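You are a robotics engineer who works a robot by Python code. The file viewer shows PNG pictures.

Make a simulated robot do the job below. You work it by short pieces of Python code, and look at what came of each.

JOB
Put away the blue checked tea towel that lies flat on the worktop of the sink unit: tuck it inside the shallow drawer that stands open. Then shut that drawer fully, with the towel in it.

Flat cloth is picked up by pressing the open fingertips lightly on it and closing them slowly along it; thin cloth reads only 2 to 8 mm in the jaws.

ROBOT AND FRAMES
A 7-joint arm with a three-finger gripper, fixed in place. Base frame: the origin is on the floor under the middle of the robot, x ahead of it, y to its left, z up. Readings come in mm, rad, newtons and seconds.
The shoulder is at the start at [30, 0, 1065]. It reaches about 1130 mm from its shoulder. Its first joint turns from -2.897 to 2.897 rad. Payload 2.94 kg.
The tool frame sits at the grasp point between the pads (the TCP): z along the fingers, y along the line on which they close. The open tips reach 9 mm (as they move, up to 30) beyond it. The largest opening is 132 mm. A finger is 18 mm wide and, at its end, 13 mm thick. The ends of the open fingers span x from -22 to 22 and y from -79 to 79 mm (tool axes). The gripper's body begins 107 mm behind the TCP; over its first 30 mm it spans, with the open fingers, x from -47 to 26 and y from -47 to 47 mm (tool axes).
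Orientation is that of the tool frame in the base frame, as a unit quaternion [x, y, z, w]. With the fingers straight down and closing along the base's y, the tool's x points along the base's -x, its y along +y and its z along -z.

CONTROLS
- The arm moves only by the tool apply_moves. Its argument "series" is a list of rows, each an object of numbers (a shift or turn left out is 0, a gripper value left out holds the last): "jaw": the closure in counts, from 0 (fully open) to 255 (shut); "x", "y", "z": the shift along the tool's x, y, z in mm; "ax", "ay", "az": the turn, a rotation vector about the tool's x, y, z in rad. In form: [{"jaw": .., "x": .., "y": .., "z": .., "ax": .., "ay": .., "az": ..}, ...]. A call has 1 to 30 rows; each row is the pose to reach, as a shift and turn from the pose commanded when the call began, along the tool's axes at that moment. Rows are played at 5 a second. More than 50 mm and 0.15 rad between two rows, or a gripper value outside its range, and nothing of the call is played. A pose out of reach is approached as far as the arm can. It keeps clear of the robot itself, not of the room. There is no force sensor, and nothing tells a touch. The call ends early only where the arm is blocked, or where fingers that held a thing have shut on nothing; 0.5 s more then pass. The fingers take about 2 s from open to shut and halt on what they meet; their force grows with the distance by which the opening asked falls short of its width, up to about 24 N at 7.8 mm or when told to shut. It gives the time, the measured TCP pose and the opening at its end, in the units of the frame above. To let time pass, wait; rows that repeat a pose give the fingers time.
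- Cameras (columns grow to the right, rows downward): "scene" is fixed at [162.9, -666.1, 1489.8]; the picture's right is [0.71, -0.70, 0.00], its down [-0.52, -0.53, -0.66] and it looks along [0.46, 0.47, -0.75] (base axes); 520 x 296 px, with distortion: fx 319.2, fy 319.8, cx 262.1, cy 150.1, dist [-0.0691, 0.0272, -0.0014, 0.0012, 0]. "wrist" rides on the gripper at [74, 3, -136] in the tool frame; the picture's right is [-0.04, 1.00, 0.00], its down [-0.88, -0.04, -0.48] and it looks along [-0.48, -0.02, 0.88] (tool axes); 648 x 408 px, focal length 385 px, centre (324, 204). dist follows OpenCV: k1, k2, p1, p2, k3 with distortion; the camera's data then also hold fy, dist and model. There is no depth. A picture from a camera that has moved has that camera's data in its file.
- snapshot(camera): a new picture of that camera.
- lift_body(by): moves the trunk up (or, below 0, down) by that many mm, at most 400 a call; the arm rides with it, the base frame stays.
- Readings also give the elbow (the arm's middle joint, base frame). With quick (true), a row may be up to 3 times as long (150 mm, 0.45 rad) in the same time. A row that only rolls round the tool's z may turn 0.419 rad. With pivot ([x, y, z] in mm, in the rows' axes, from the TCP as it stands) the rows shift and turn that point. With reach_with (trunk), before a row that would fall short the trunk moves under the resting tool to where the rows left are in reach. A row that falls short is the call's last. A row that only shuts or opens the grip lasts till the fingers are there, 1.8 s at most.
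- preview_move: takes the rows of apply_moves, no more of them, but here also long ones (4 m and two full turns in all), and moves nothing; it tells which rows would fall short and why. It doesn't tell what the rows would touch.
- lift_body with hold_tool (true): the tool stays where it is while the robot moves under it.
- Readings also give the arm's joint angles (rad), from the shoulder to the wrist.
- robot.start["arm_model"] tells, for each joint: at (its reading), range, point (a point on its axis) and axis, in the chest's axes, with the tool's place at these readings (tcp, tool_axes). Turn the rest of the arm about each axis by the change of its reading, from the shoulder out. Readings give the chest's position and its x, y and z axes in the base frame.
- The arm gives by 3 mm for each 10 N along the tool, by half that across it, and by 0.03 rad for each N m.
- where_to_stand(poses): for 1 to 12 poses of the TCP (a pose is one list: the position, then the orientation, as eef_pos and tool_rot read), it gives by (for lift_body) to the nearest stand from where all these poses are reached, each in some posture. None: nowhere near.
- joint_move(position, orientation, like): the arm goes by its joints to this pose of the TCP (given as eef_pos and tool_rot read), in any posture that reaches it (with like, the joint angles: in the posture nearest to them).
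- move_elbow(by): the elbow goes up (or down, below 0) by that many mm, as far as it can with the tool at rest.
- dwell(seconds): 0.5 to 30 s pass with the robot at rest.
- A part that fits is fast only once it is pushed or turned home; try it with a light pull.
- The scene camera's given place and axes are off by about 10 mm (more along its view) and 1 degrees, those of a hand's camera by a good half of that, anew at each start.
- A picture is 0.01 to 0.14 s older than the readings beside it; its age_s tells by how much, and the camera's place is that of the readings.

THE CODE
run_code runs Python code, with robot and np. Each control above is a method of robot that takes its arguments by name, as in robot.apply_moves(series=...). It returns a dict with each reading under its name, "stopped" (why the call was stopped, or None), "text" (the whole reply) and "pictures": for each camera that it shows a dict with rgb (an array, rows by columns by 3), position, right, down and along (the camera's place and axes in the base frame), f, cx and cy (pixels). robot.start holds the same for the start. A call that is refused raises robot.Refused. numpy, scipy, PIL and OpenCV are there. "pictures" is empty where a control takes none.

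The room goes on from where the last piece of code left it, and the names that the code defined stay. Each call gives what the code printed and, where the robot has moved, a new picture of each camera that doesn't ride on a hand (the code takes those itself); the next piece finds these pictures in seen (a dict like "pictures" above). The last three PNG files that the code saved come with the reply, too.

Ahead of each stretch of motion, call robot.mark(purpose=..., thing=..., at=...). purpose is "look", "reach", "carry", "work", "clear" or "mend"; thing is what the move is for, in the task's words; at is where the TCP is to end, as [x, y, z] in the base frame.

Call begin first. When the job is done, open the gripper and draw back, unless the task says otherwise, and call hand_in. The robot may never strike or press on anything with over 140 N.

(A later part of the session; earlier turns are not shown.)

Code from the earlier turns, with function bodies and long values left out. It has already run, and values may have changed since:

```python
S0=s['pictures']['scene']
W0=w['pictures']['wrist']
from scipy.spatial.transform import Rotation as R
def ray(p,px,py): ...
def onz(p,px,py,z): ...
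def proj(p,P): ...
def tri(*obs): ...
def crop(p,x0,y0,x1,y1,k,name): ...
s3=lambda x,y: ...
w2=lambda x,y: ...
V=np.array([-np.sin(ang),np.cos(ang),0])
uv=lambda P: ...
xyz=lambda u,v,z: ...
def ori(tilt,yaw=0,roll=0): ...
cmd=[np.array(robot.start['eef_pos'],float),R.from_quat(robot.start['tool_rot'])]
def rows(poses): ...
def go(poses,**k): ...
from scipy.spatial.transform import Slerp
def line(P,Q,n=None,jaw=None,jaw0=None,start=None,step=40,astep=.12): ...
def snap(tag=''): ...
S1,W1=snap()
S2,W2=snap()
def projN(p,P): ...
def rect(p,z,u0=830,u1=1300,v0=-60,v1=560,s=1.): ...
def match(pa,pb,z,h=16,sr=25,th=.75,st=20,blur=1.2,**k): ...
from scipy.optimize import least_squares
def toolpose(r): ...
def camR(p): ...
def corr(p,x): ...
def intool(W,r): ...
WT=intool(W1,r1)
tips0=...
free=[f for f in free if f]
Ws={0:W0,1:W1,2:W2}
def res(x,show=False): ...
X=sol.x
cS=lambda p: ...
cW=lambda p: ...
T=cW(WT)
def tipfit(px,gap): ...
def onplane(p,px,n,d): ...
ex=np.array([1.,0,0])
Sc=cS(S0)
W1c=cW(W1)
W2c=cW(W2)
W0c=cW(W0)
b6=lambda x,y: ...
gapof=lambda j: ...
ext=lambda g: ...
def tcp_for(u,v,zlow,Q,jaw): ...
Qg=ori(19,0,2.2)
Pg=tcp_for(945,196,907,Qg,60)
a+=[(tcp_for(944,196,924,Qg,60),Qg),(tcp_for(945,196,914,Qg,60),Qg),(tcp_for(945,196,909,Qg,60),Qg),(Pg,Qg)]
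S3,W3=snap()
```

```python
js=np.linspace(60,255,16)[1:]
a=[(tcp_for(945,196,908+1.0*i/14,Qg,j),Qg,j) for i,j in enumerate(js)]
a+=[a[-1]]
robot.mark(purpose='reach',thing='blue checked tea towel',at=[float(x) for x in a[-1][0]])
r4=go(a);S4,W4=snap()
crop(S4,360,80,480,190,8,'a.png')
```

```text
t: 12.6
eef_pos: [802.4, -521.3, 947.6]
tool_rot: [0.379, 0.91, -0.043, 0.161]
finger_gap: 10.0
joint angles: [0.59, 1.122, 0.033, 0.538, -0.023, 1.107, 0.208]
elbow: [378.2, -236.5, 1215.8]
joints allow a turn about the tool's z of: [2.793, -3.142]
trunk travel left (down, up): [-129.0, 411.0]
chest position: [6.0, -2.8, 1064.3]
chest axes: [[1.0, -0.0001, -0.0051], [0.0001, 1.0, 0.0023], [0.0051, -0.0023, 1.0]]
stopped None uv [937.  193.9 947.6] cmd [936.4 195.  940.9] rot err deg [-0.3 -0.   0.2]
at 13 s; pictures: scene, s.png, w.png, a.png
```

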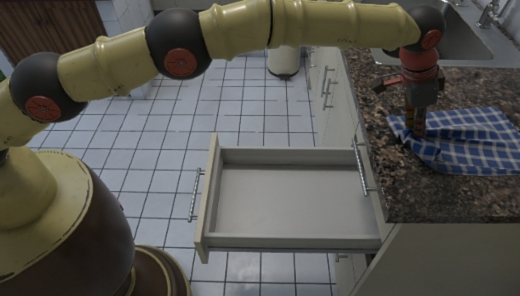

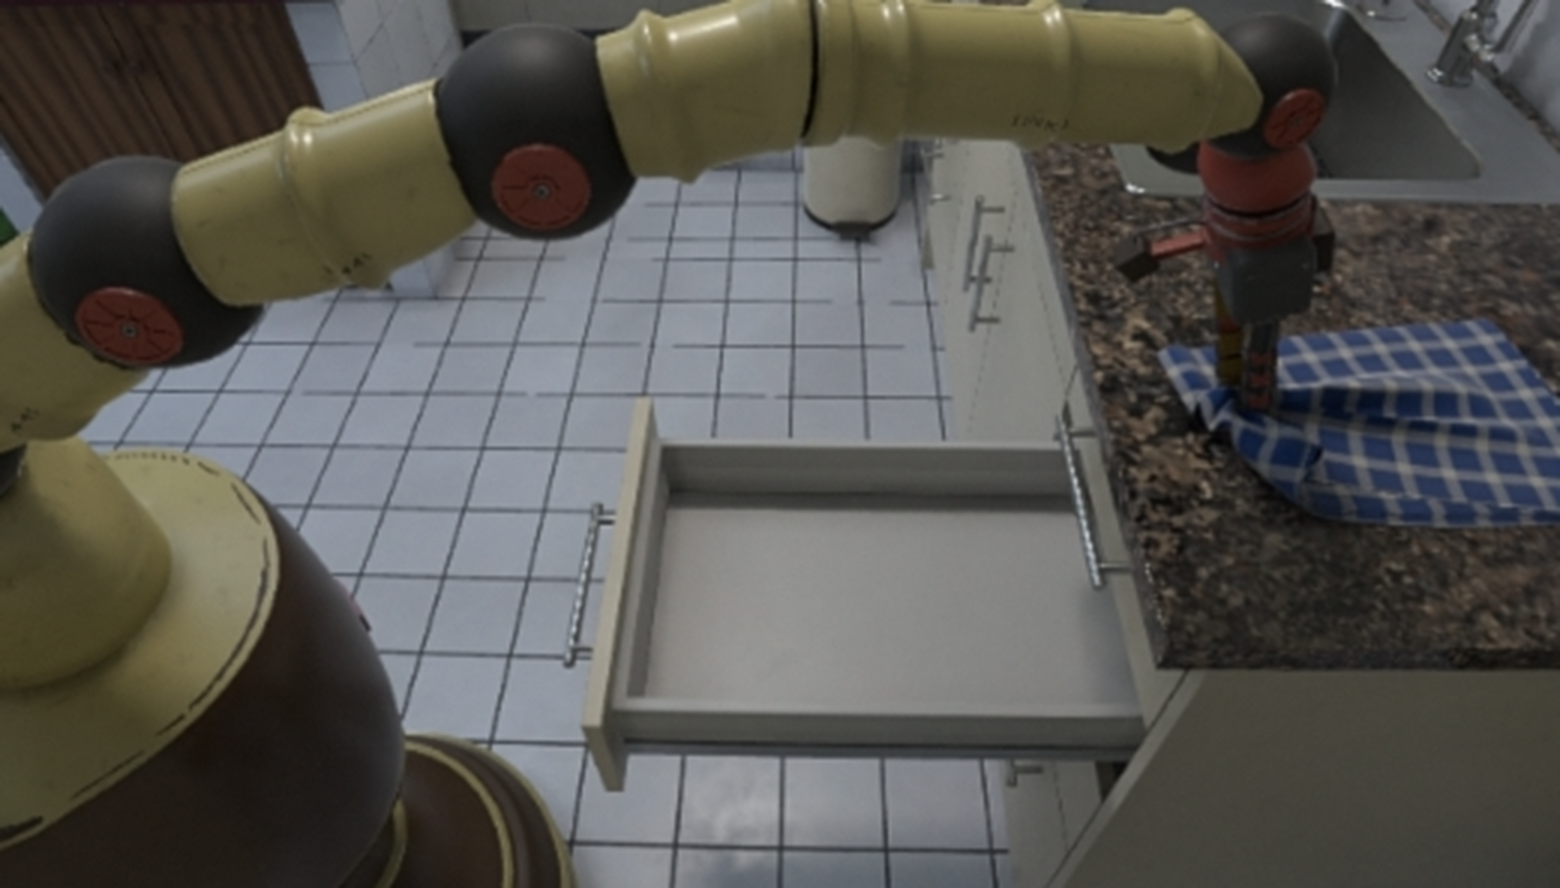

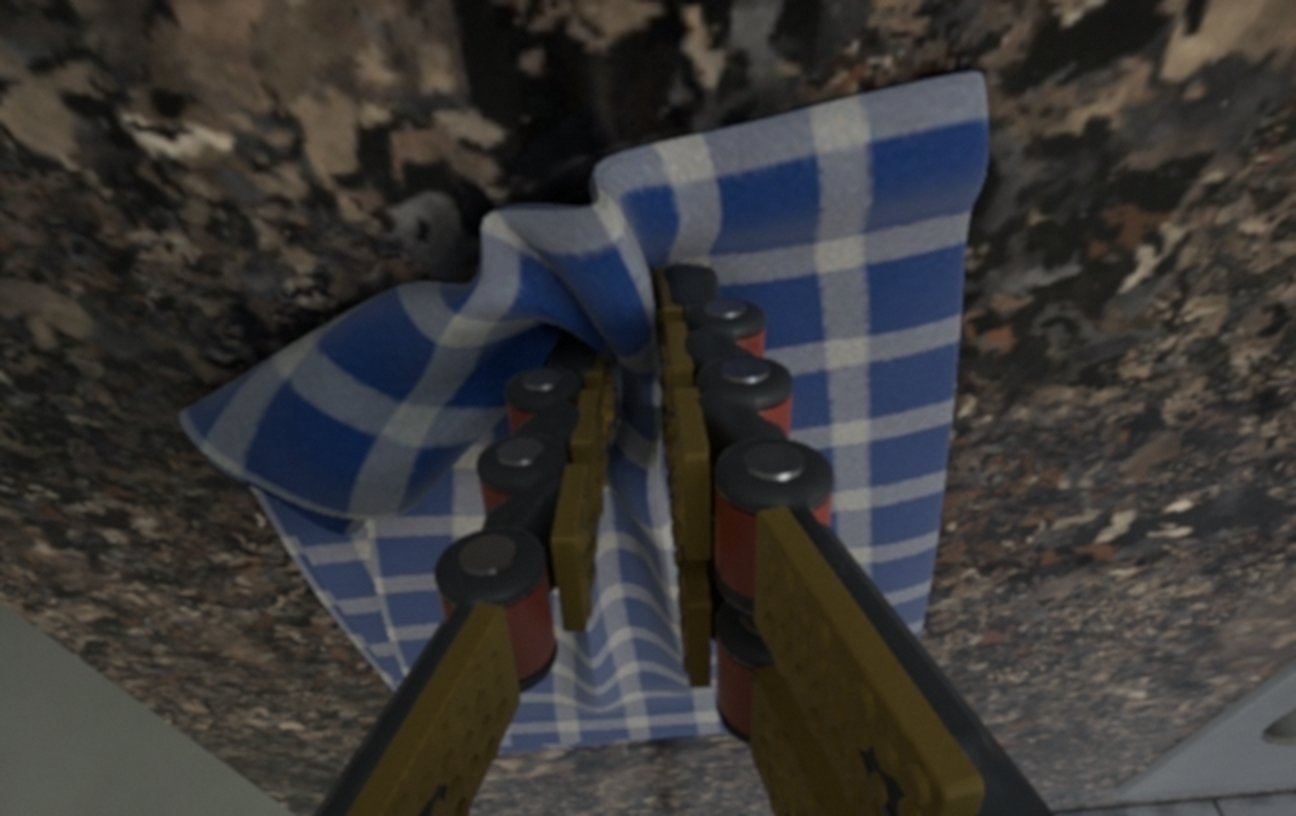

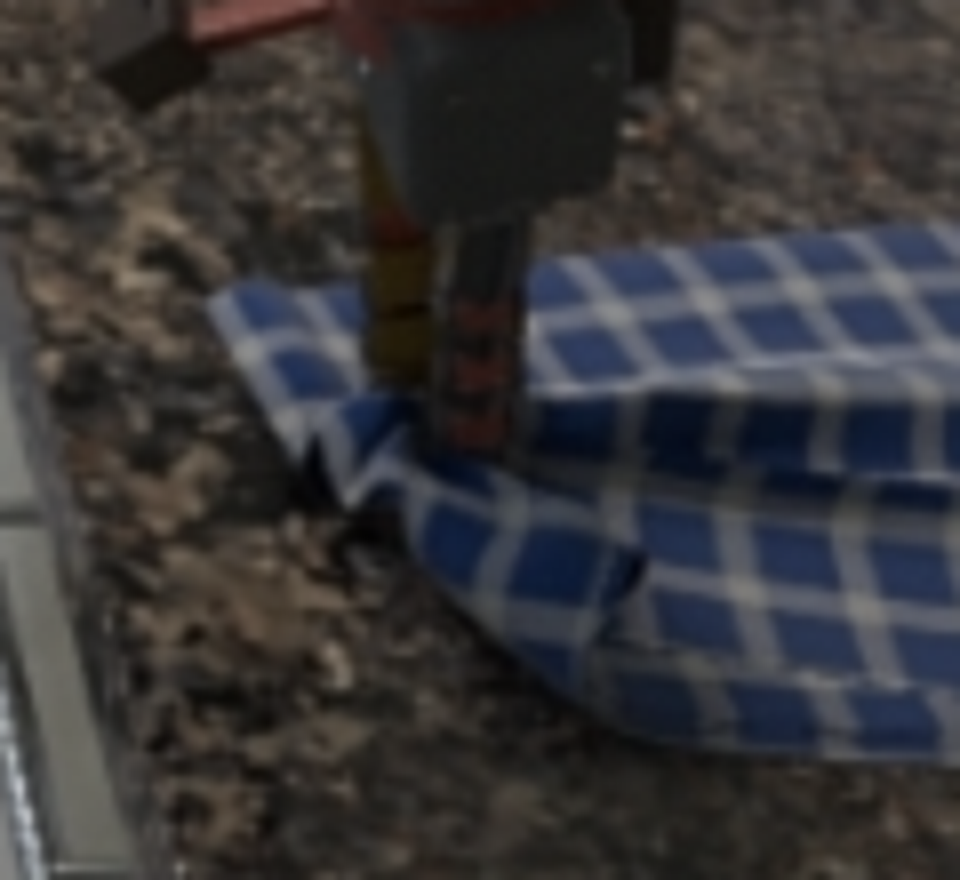

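```python
from scipy.interpolate import CubicSpline
def path(wps,step=30,ease=True):
    # wps: (pos,rot); smooth curve from the commanded pose
    Ps=np.array([cmd[0]]+[w[0] for w in wps]);Qs=R.concatenate([cmd[1]]+[w[1] for w in wps])
    s=np.r_[0,np.cumsum(np.linalg.norm(np.diff(Ps,axis=0),axis=1))]
    cs=CubicSpline(s,Ps,bc_type='natural');sl=Slerp(s,Qs)
    n=int(np.ceil(s[-1]/step))+(2 if ease else 0);w=np.ones(n)
    if ease: w[0]=w[-1]=.35;w[1]=w[-2]=.7
    t=np.minimum(np.cumsum(w)/w.sum()*s[-1],s[-1])
    return [(cs(x),sl(x)) for x in t]
a=path([(xyz(918,194,1020),ori(20,0,1)),(xyz(850,191,1160),ori(20)),(xyz(745,188,1225),ori(15))],step=28)
pv=robot.preview_move(series=rows(a))['text'];print(len(a),pv)
if 'every row' in pv:
    robot.mark(purpose='carry',thing='blue checked tea towel',at=[float(x) for x in xyz(530,188,660)])
    r5=go(a);S5,W5=snap()
```

```text
15 every row is in reach
t: 16.9
eef_pos: [658.3, -391.4, 1224.0]
tool_rot: [0.376, 0.918, -0.047, 0.119]
finger_gap: 7.7
joint angles: [0.538, 0.485, 0.061, 0.991, -0.056, 1.351, 0.246]
elbow: [247.7, -129.9, 1432.9]
joints allow a turn about the tool's z of: [2.618, -3.142]
trunk travel left (down, up): [-129.0, 411.0]
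chest position: [5.8, -2.2, 1064.3]
chest axes: [[1.0, 0.0, -0.0049], [0.0, 1.0, 0.0017], [0.0049, -0.0017, 1.0]]
stopped None uv [ 743.2  184.8 1224. ] cmd [ 745.  188. 1225.] rot err deg [-0.2  0.3 -0.1]
at 17 s; pictures: scene, s.png, w.png
```

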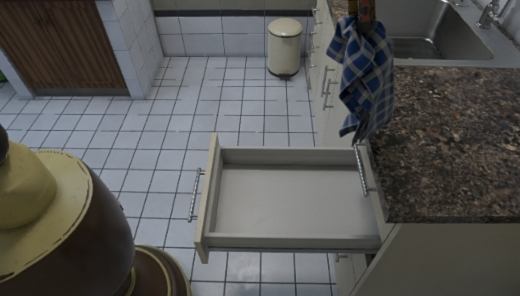

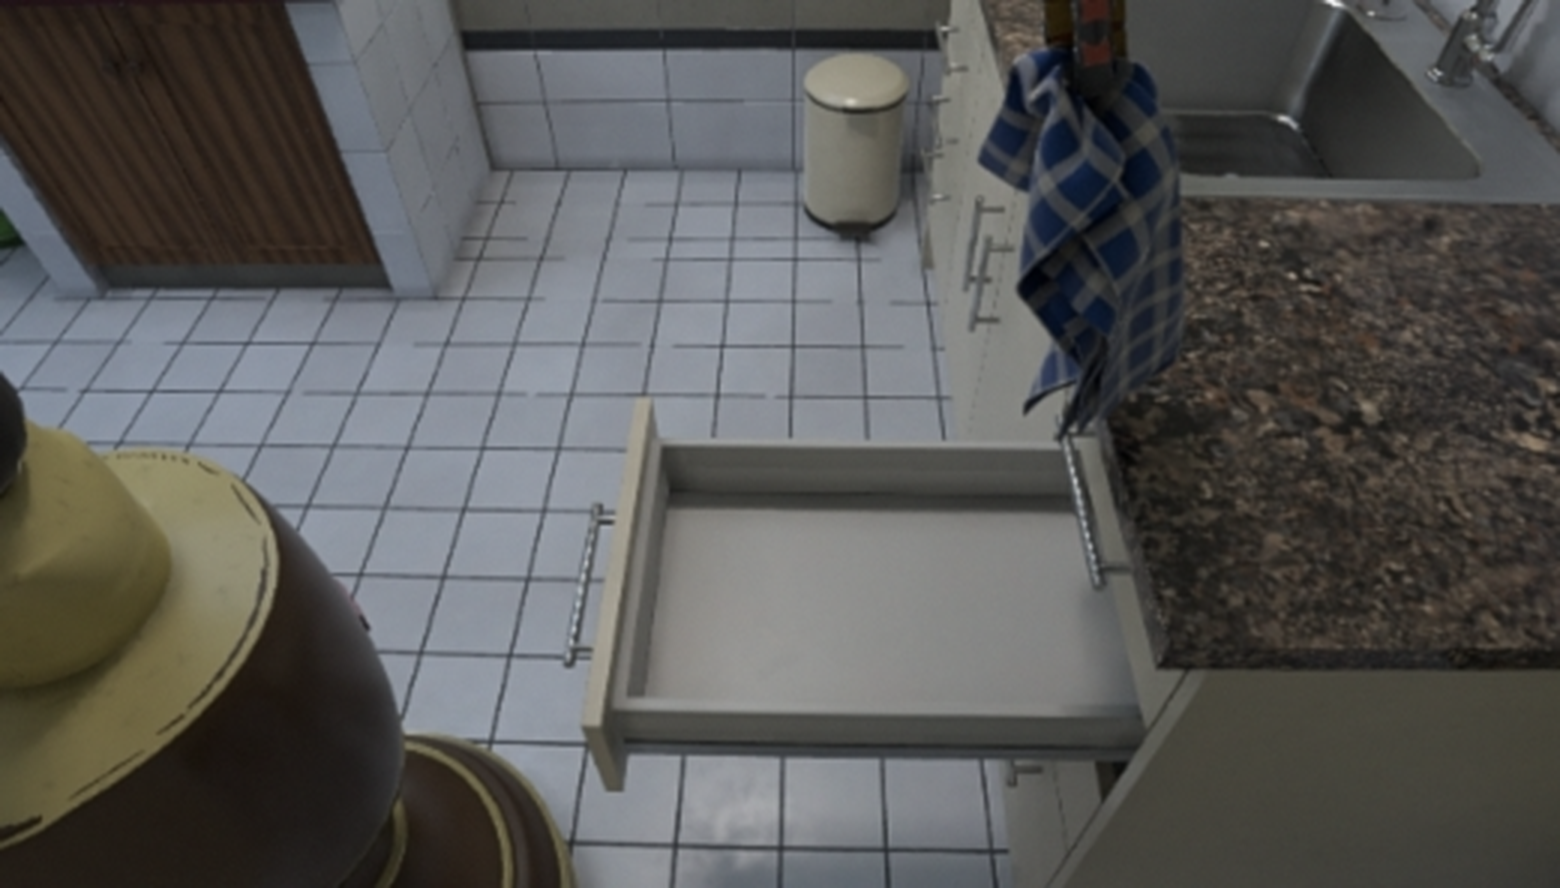

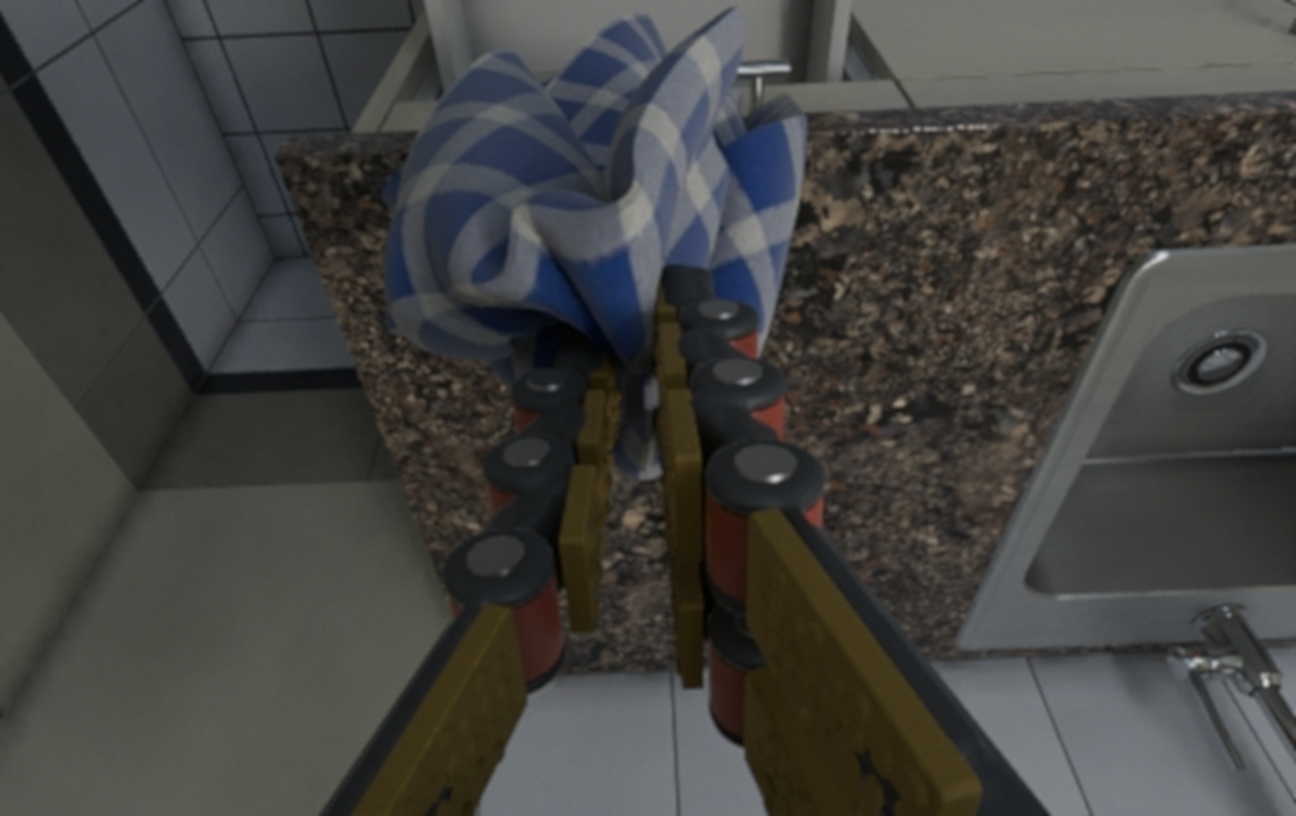

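```python
for p in [(1185,280),(1178,357),(1060,437),(1025,412),(1018,290),(980,158),(1125,400)]:
    print(p,[uv(onplane(Sc,s3(*p),V,v)) for v in (110,150,188,230)])
W5c=cW(W5)
print(uv(tri((Sc,*s3(980,158)),(W5c,*w2(735,8)))[0]))
print([uv(onz(W5c,*w2(*p),z)) for p in [(385,200),(800,115),(640,15),(500,50)] for z in (1100,900)])
crop(S5,300,0,430,170,7,'a.png')
```

```text
(1185, 280) [array([ 816.7,  110. , 1111.9]), array([ 836.9,  150. , 1080.3]), array([ 856. ,  188. , 1050.2]), array([ 877.1,  230. , 1017. ])]
(1178, 357) [array([ 831.8,  110. , 1047.2]), array([ 853.2,  150. , 1010. ]), array([873.6, 188. , 974.8]), array([896. , 230. , 935.8])]
(1060, 437) [array([769.2, 110. , 966.6]), array([785.3, 150. , 922.6]), array([800.6, 188. , 880.8]), array([817.5, 230. , 834.6])]
(1025, 412) [array([738.8, 110. , 992.5]), array([752.3, 150. , 950.7]), array([765.2, 188. , 911. ]), array([779.3, 230. , 867.1])]
(1018, 290) [array([ 714.6,  110. , 1102.2]), array([ 726. ,  150. , 1069.7]), array([ 736.9,  188. , 1038.9]), array([ 748.9,  230. , 1004.8])]
(980, 158) [array([ 677.5,  110. , 1194.7]), array([ 685.8,  150. , 1170.1]), array([ 693.7,  188. , 1146.7]), array([ 702.4,  230. , 1120.9])]
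(1125, 400) [array([ 806.8,  110. , 1005.7]), array([826.1, 150. , 965. ]), array([844.4, 188. , 926.4]), array([864.6, 230. , 883.7])]
[ 698.   212.8 1131.3]
[array([ 760.9,  102.4, 1100. ]), array([865.5,  28.4, 900. ]), array([ 737.9,  238. , 1100. ]), array([822.9, 279.3, 900. ]), array([ 707.1,  189.5, 1100. ]), array([766. , 189.6, 900. ]), array([ 715. ,  148.4, 1100. ]), array([780.6, 113.5, 900. ])]
at 17 s; pictures: a.png
```

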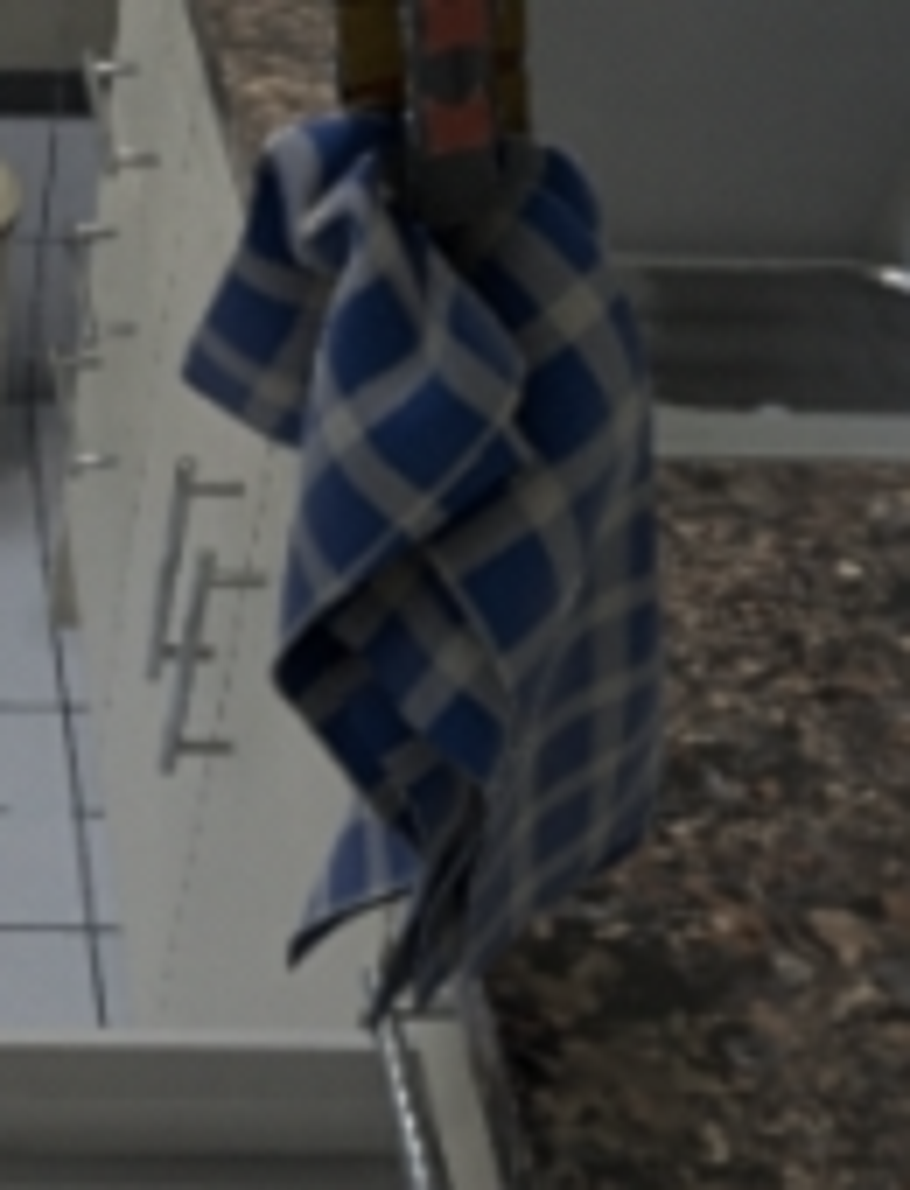

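```python
a=path([(xyz(695,190,1205),ori(8)),(xyz(675,192,1130),ori(3)),(xyz(685,192,1030),ori(3)),(xyz(700,192,965),ori(6))],step=26)
pv=robot.preview_move(series=rows(a))['text'];print(len(a),pv)
if 'every row' in pv:
    robot.mark(purpose='carry',thing='blue checked tea towel',at=[float(x) for x in xyz(520,190,665)])
    r6=go(a);S6,W6=snap();crop(S6,190,40,400,260,5,'a.png')
```

```text
14 every row is in reach
t: 22.8
eef_pos: [632.3, -358.7, 965.9]
tool_rot: [0.379, 0.924, -0.019, 0.049]
finger_gap: 7.7
joint angles: [0.529, 0.456, 0.312, 1.3, -0.028, 0.965, 0.265]
elbow: [275.3, -143.2, 1399.1]
joints allow a turn about the tool's z of: [2.618, -3.142]
trunk travel left (down, up): [-129.0, 411.0]
chest position: [6.0, -2.3, 1064.3]
chest axes: [[1.0, 0.0, -0.0051], [0.0, 1.0, 0.0018], [0.0051, -0.0018, 1.0]]
stopped None uv [701.7 189.8 965.9] cmd [700. 192. 965.] rot err deg [-0.1 -0.  -0.1]
at 23 s; pictures: scene, s.png, w.png, a.png
```

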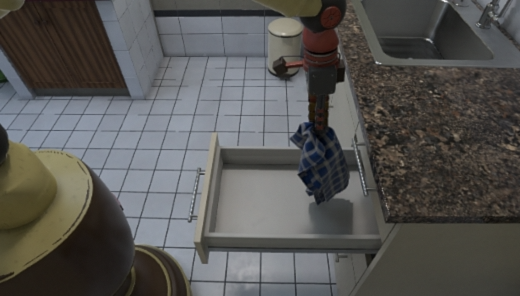

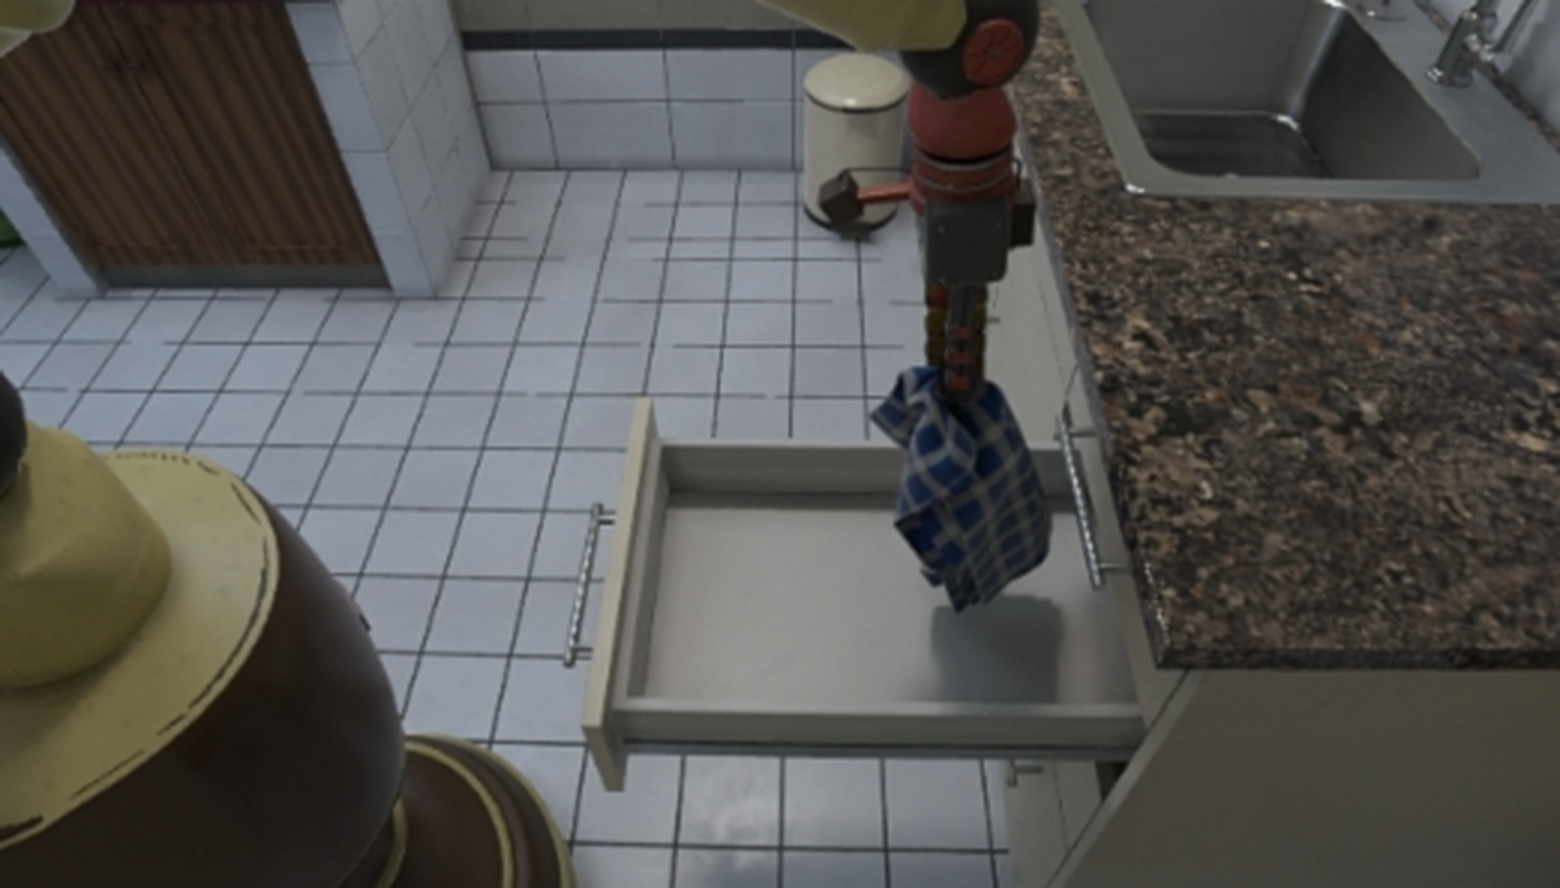

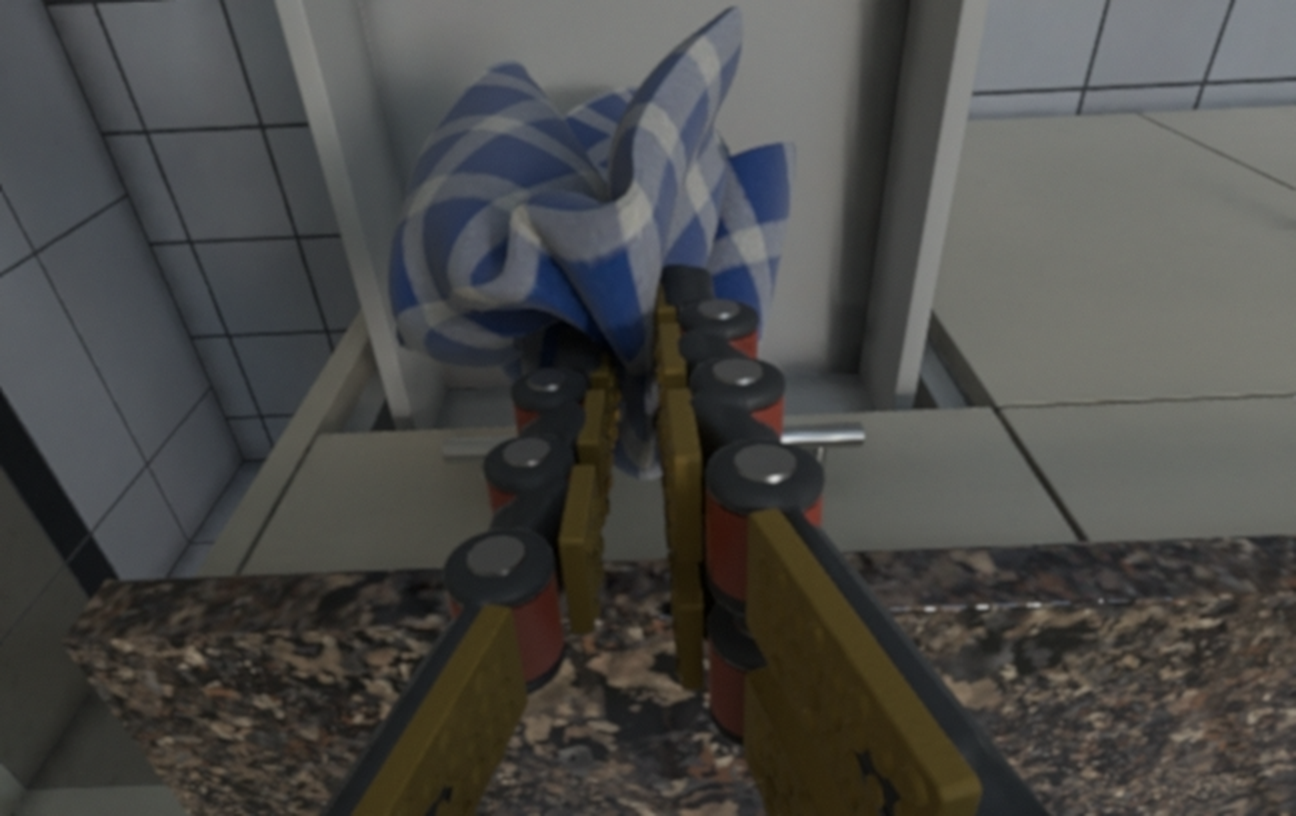

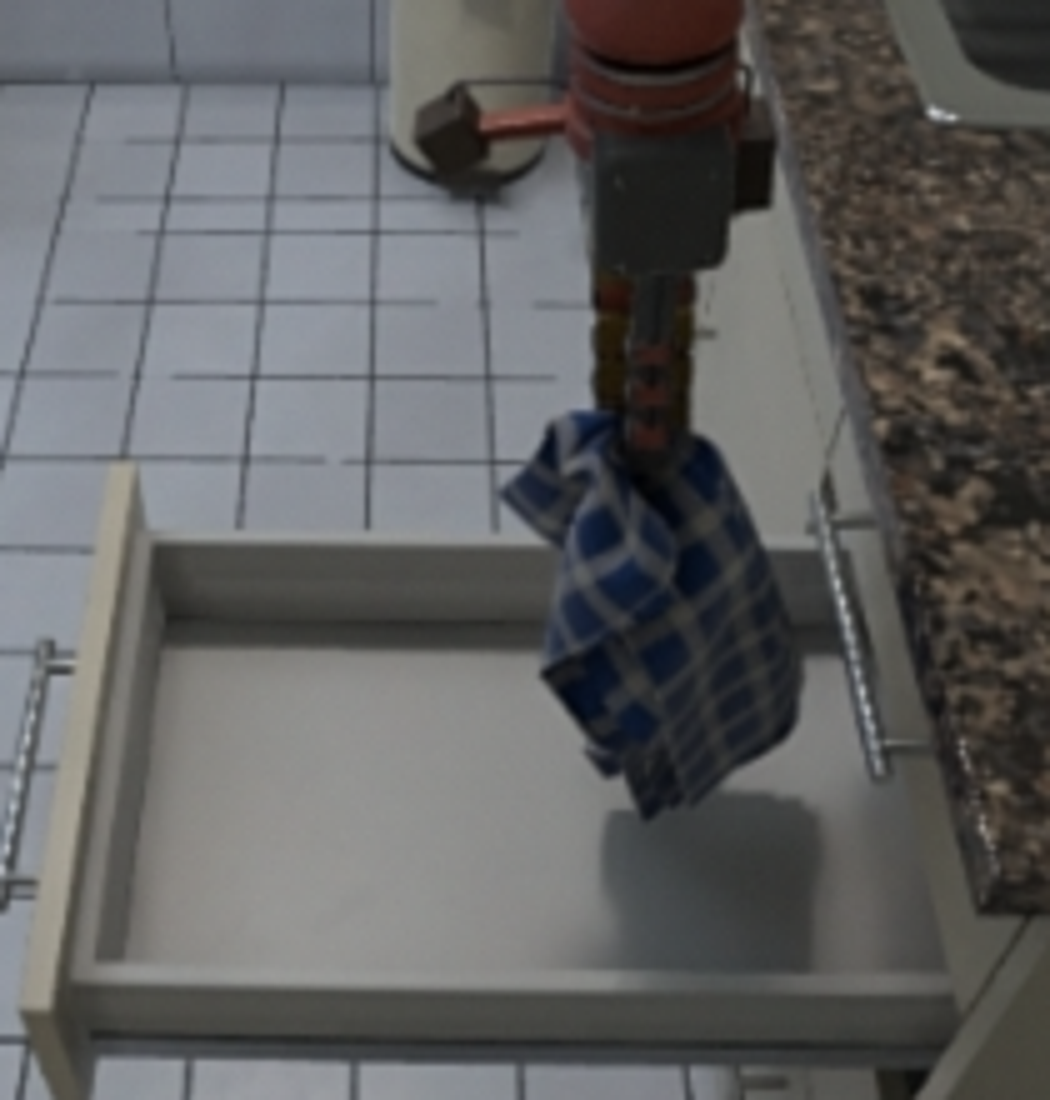

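```python
a=path([(xyz(695,194,915),ori(8)),(xyz(655,195,850),ori(9)),(xyz(595,196,780),ori(9)),(xyz(545,196,715),ori(8)),(xyz(515,196,660),ori(7))],step=22)
pv=robot.preview_move(series=rows(a))['text'];print(len(a),pv)
if 'every row' in pv:
    robot.mark(purpose='carry',thing='blue checked tea towel',at=[float(x) for x in a[-1][0]])
    r7=go(a);S7,W7=snap();crop(S7,180,70,400,270,5,'a.png')
```

```text
19 every row is in reach
t: 28.9
eef_pos: [504.3, -223.3, 661.4]
tool_rot: [0.381, 0.923, -0.023, 0.058]
finger_gap: 8.1
joint angles: [0.421, 0.454, 0.735, 1.637, -0.213, 0.199, 0.567]
elbow: [321.8, -131.4, 1310.9]
joints allow a turn about the tool's z of: [2.443, -3.84]
trunk travel left (down, up): [-129.0, 411.0]
chest position: [3.6, -1.0, 1064.3]
chest axes: [[1.0, 0.0, -0.004], [0.0001, 1.0, 0.0007], [0.004, -0.0007, 1.0]]
stopped None uv [515.5 196.  661.4] cmd [515. 196. 660.] rot err deg [-0.1 -0.2  0.2]
at 29 s; pictures: scene, s.png, w.png, a.png
```

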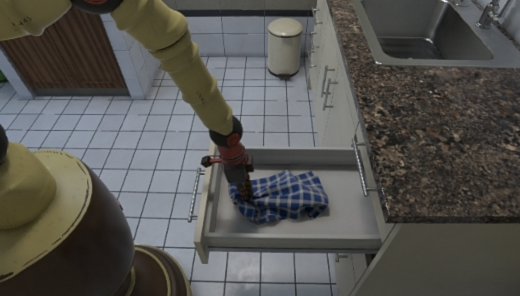

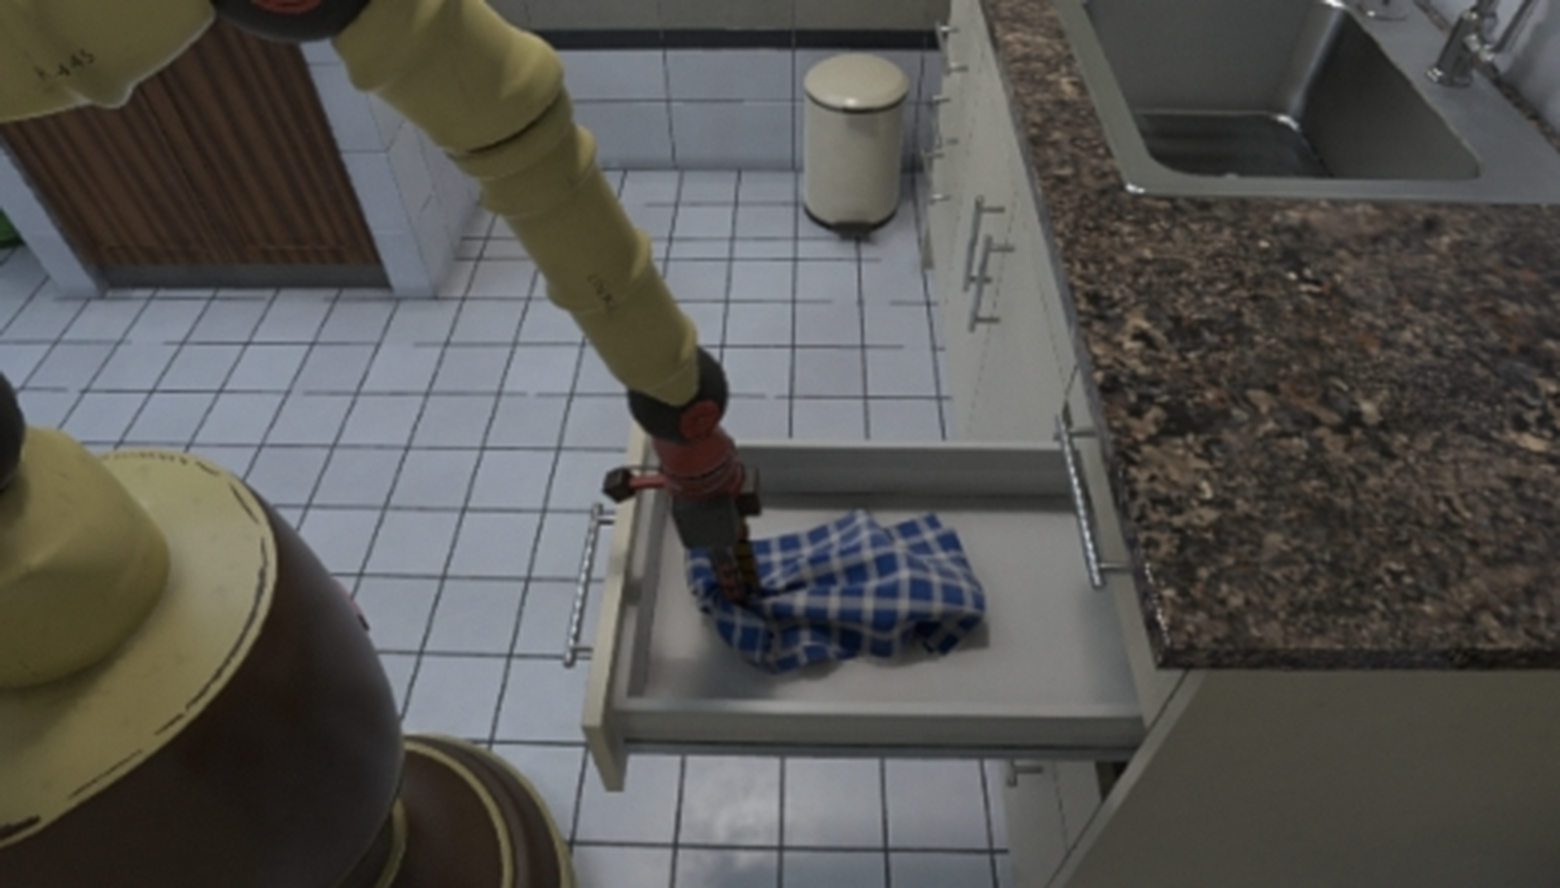

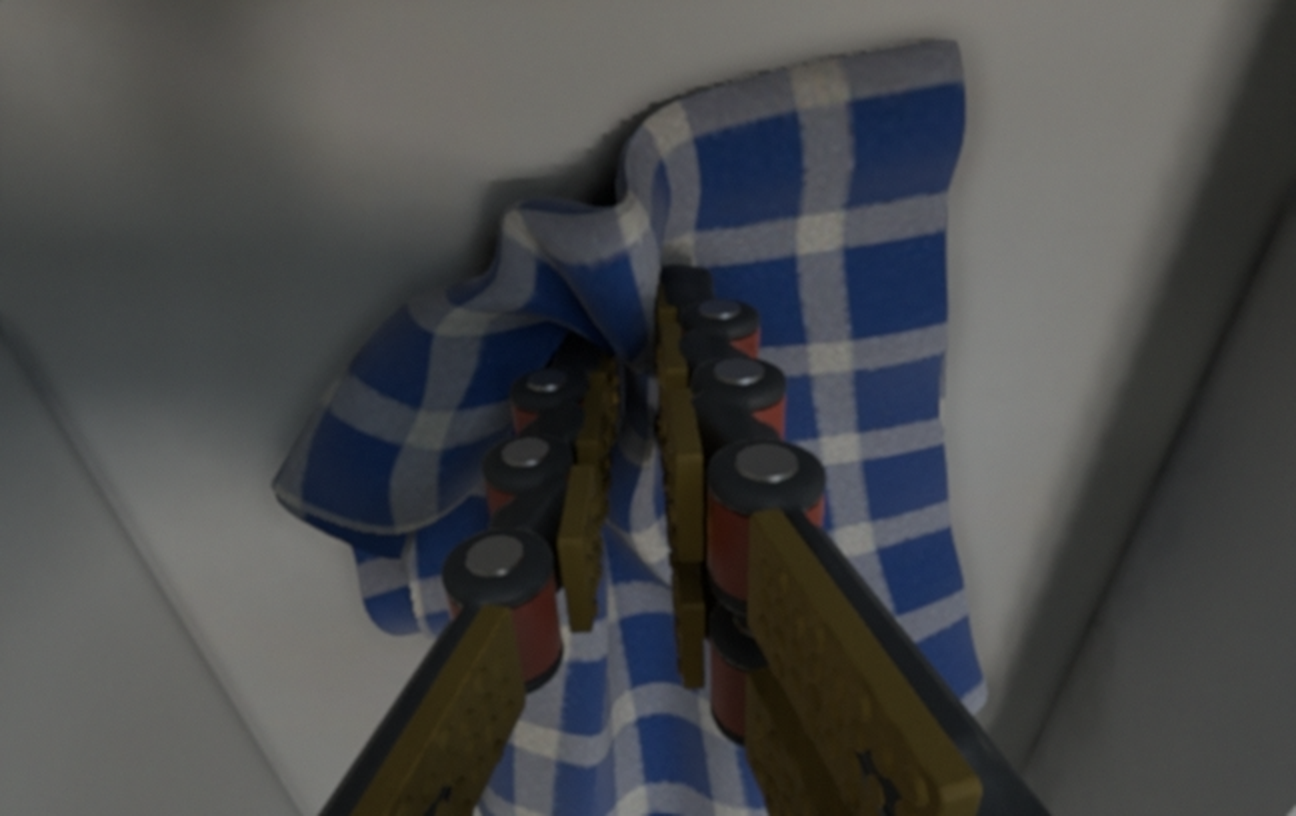

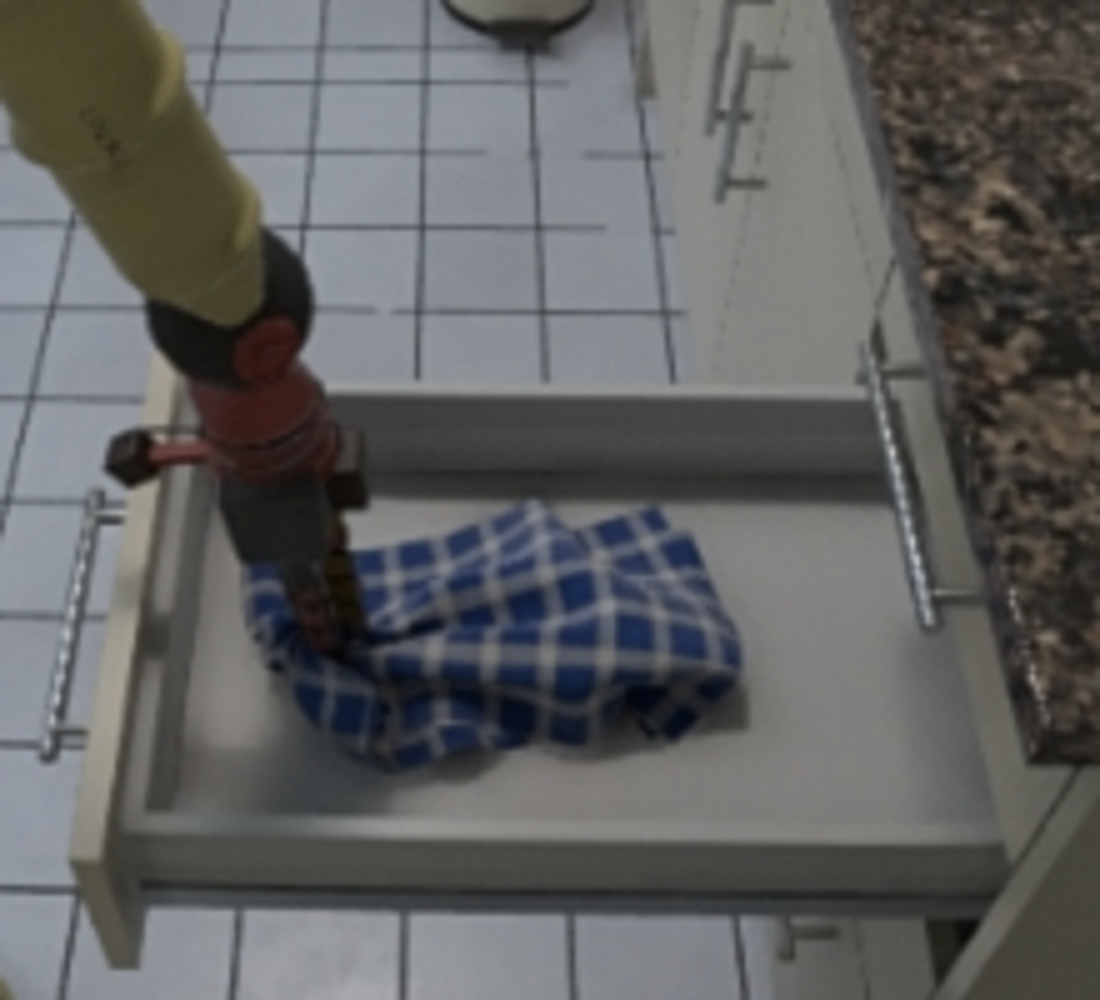

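```python
Q=ori(7)
a=[(xyz(515,196,661),Q,200),(xyz(515,196,663),Q,165),(xyz(515,196,666),Q,135),(xyz(515,196,671),Q,110),(xyz(515,196,680),Q,110),(xyz(514,196,695),ori(6.5)),(xyz(511,195,720),ori(6)),(xyz(503,194,750),ori(5)),(xyz(488,193,778),ori(4)),(xyz(466,192,797),ori(3)),(xyz(450,191,802),ori(2))]
robot.mark(purpose='clear',thing='blue checked tea towel',at=[float(x) for x in a[-1][0]])
r8=go(a);S8,W8=snap();crop(S8,180,70,400,270,5,'a.png')
```

```text
t: 31.6
eef_pos: [453.8, -181.2, 803.1]
tool_rot: [0.38, 0.925, -0.004, 0.016]
finger_gap: 75.7
joint angles: [0.403, 0.145, 0.625, 1.883, -0.014, 0.452, 0.389]
elbow: [233.1, -83.0, 1420.7]
joints allow a turn about the tool's z of: [2.618, -3.316]
trunk travel left (down, up): [-129.0, 411.0]
chest position: [3.5, -0.8, 1064.2]
chest axes: [[1.0, 0.0, -0.0039], [0.0, 1.0, 0.0005], [0.0039, -0.0005, 1.0]]
stopped None uv [450.  190.4 803.1] cmd [450. 191. 802.] rot err deg [-0.3  0.1 -0. ]
at 32 s; pictures: scene, s.png, w.png, a.png
```

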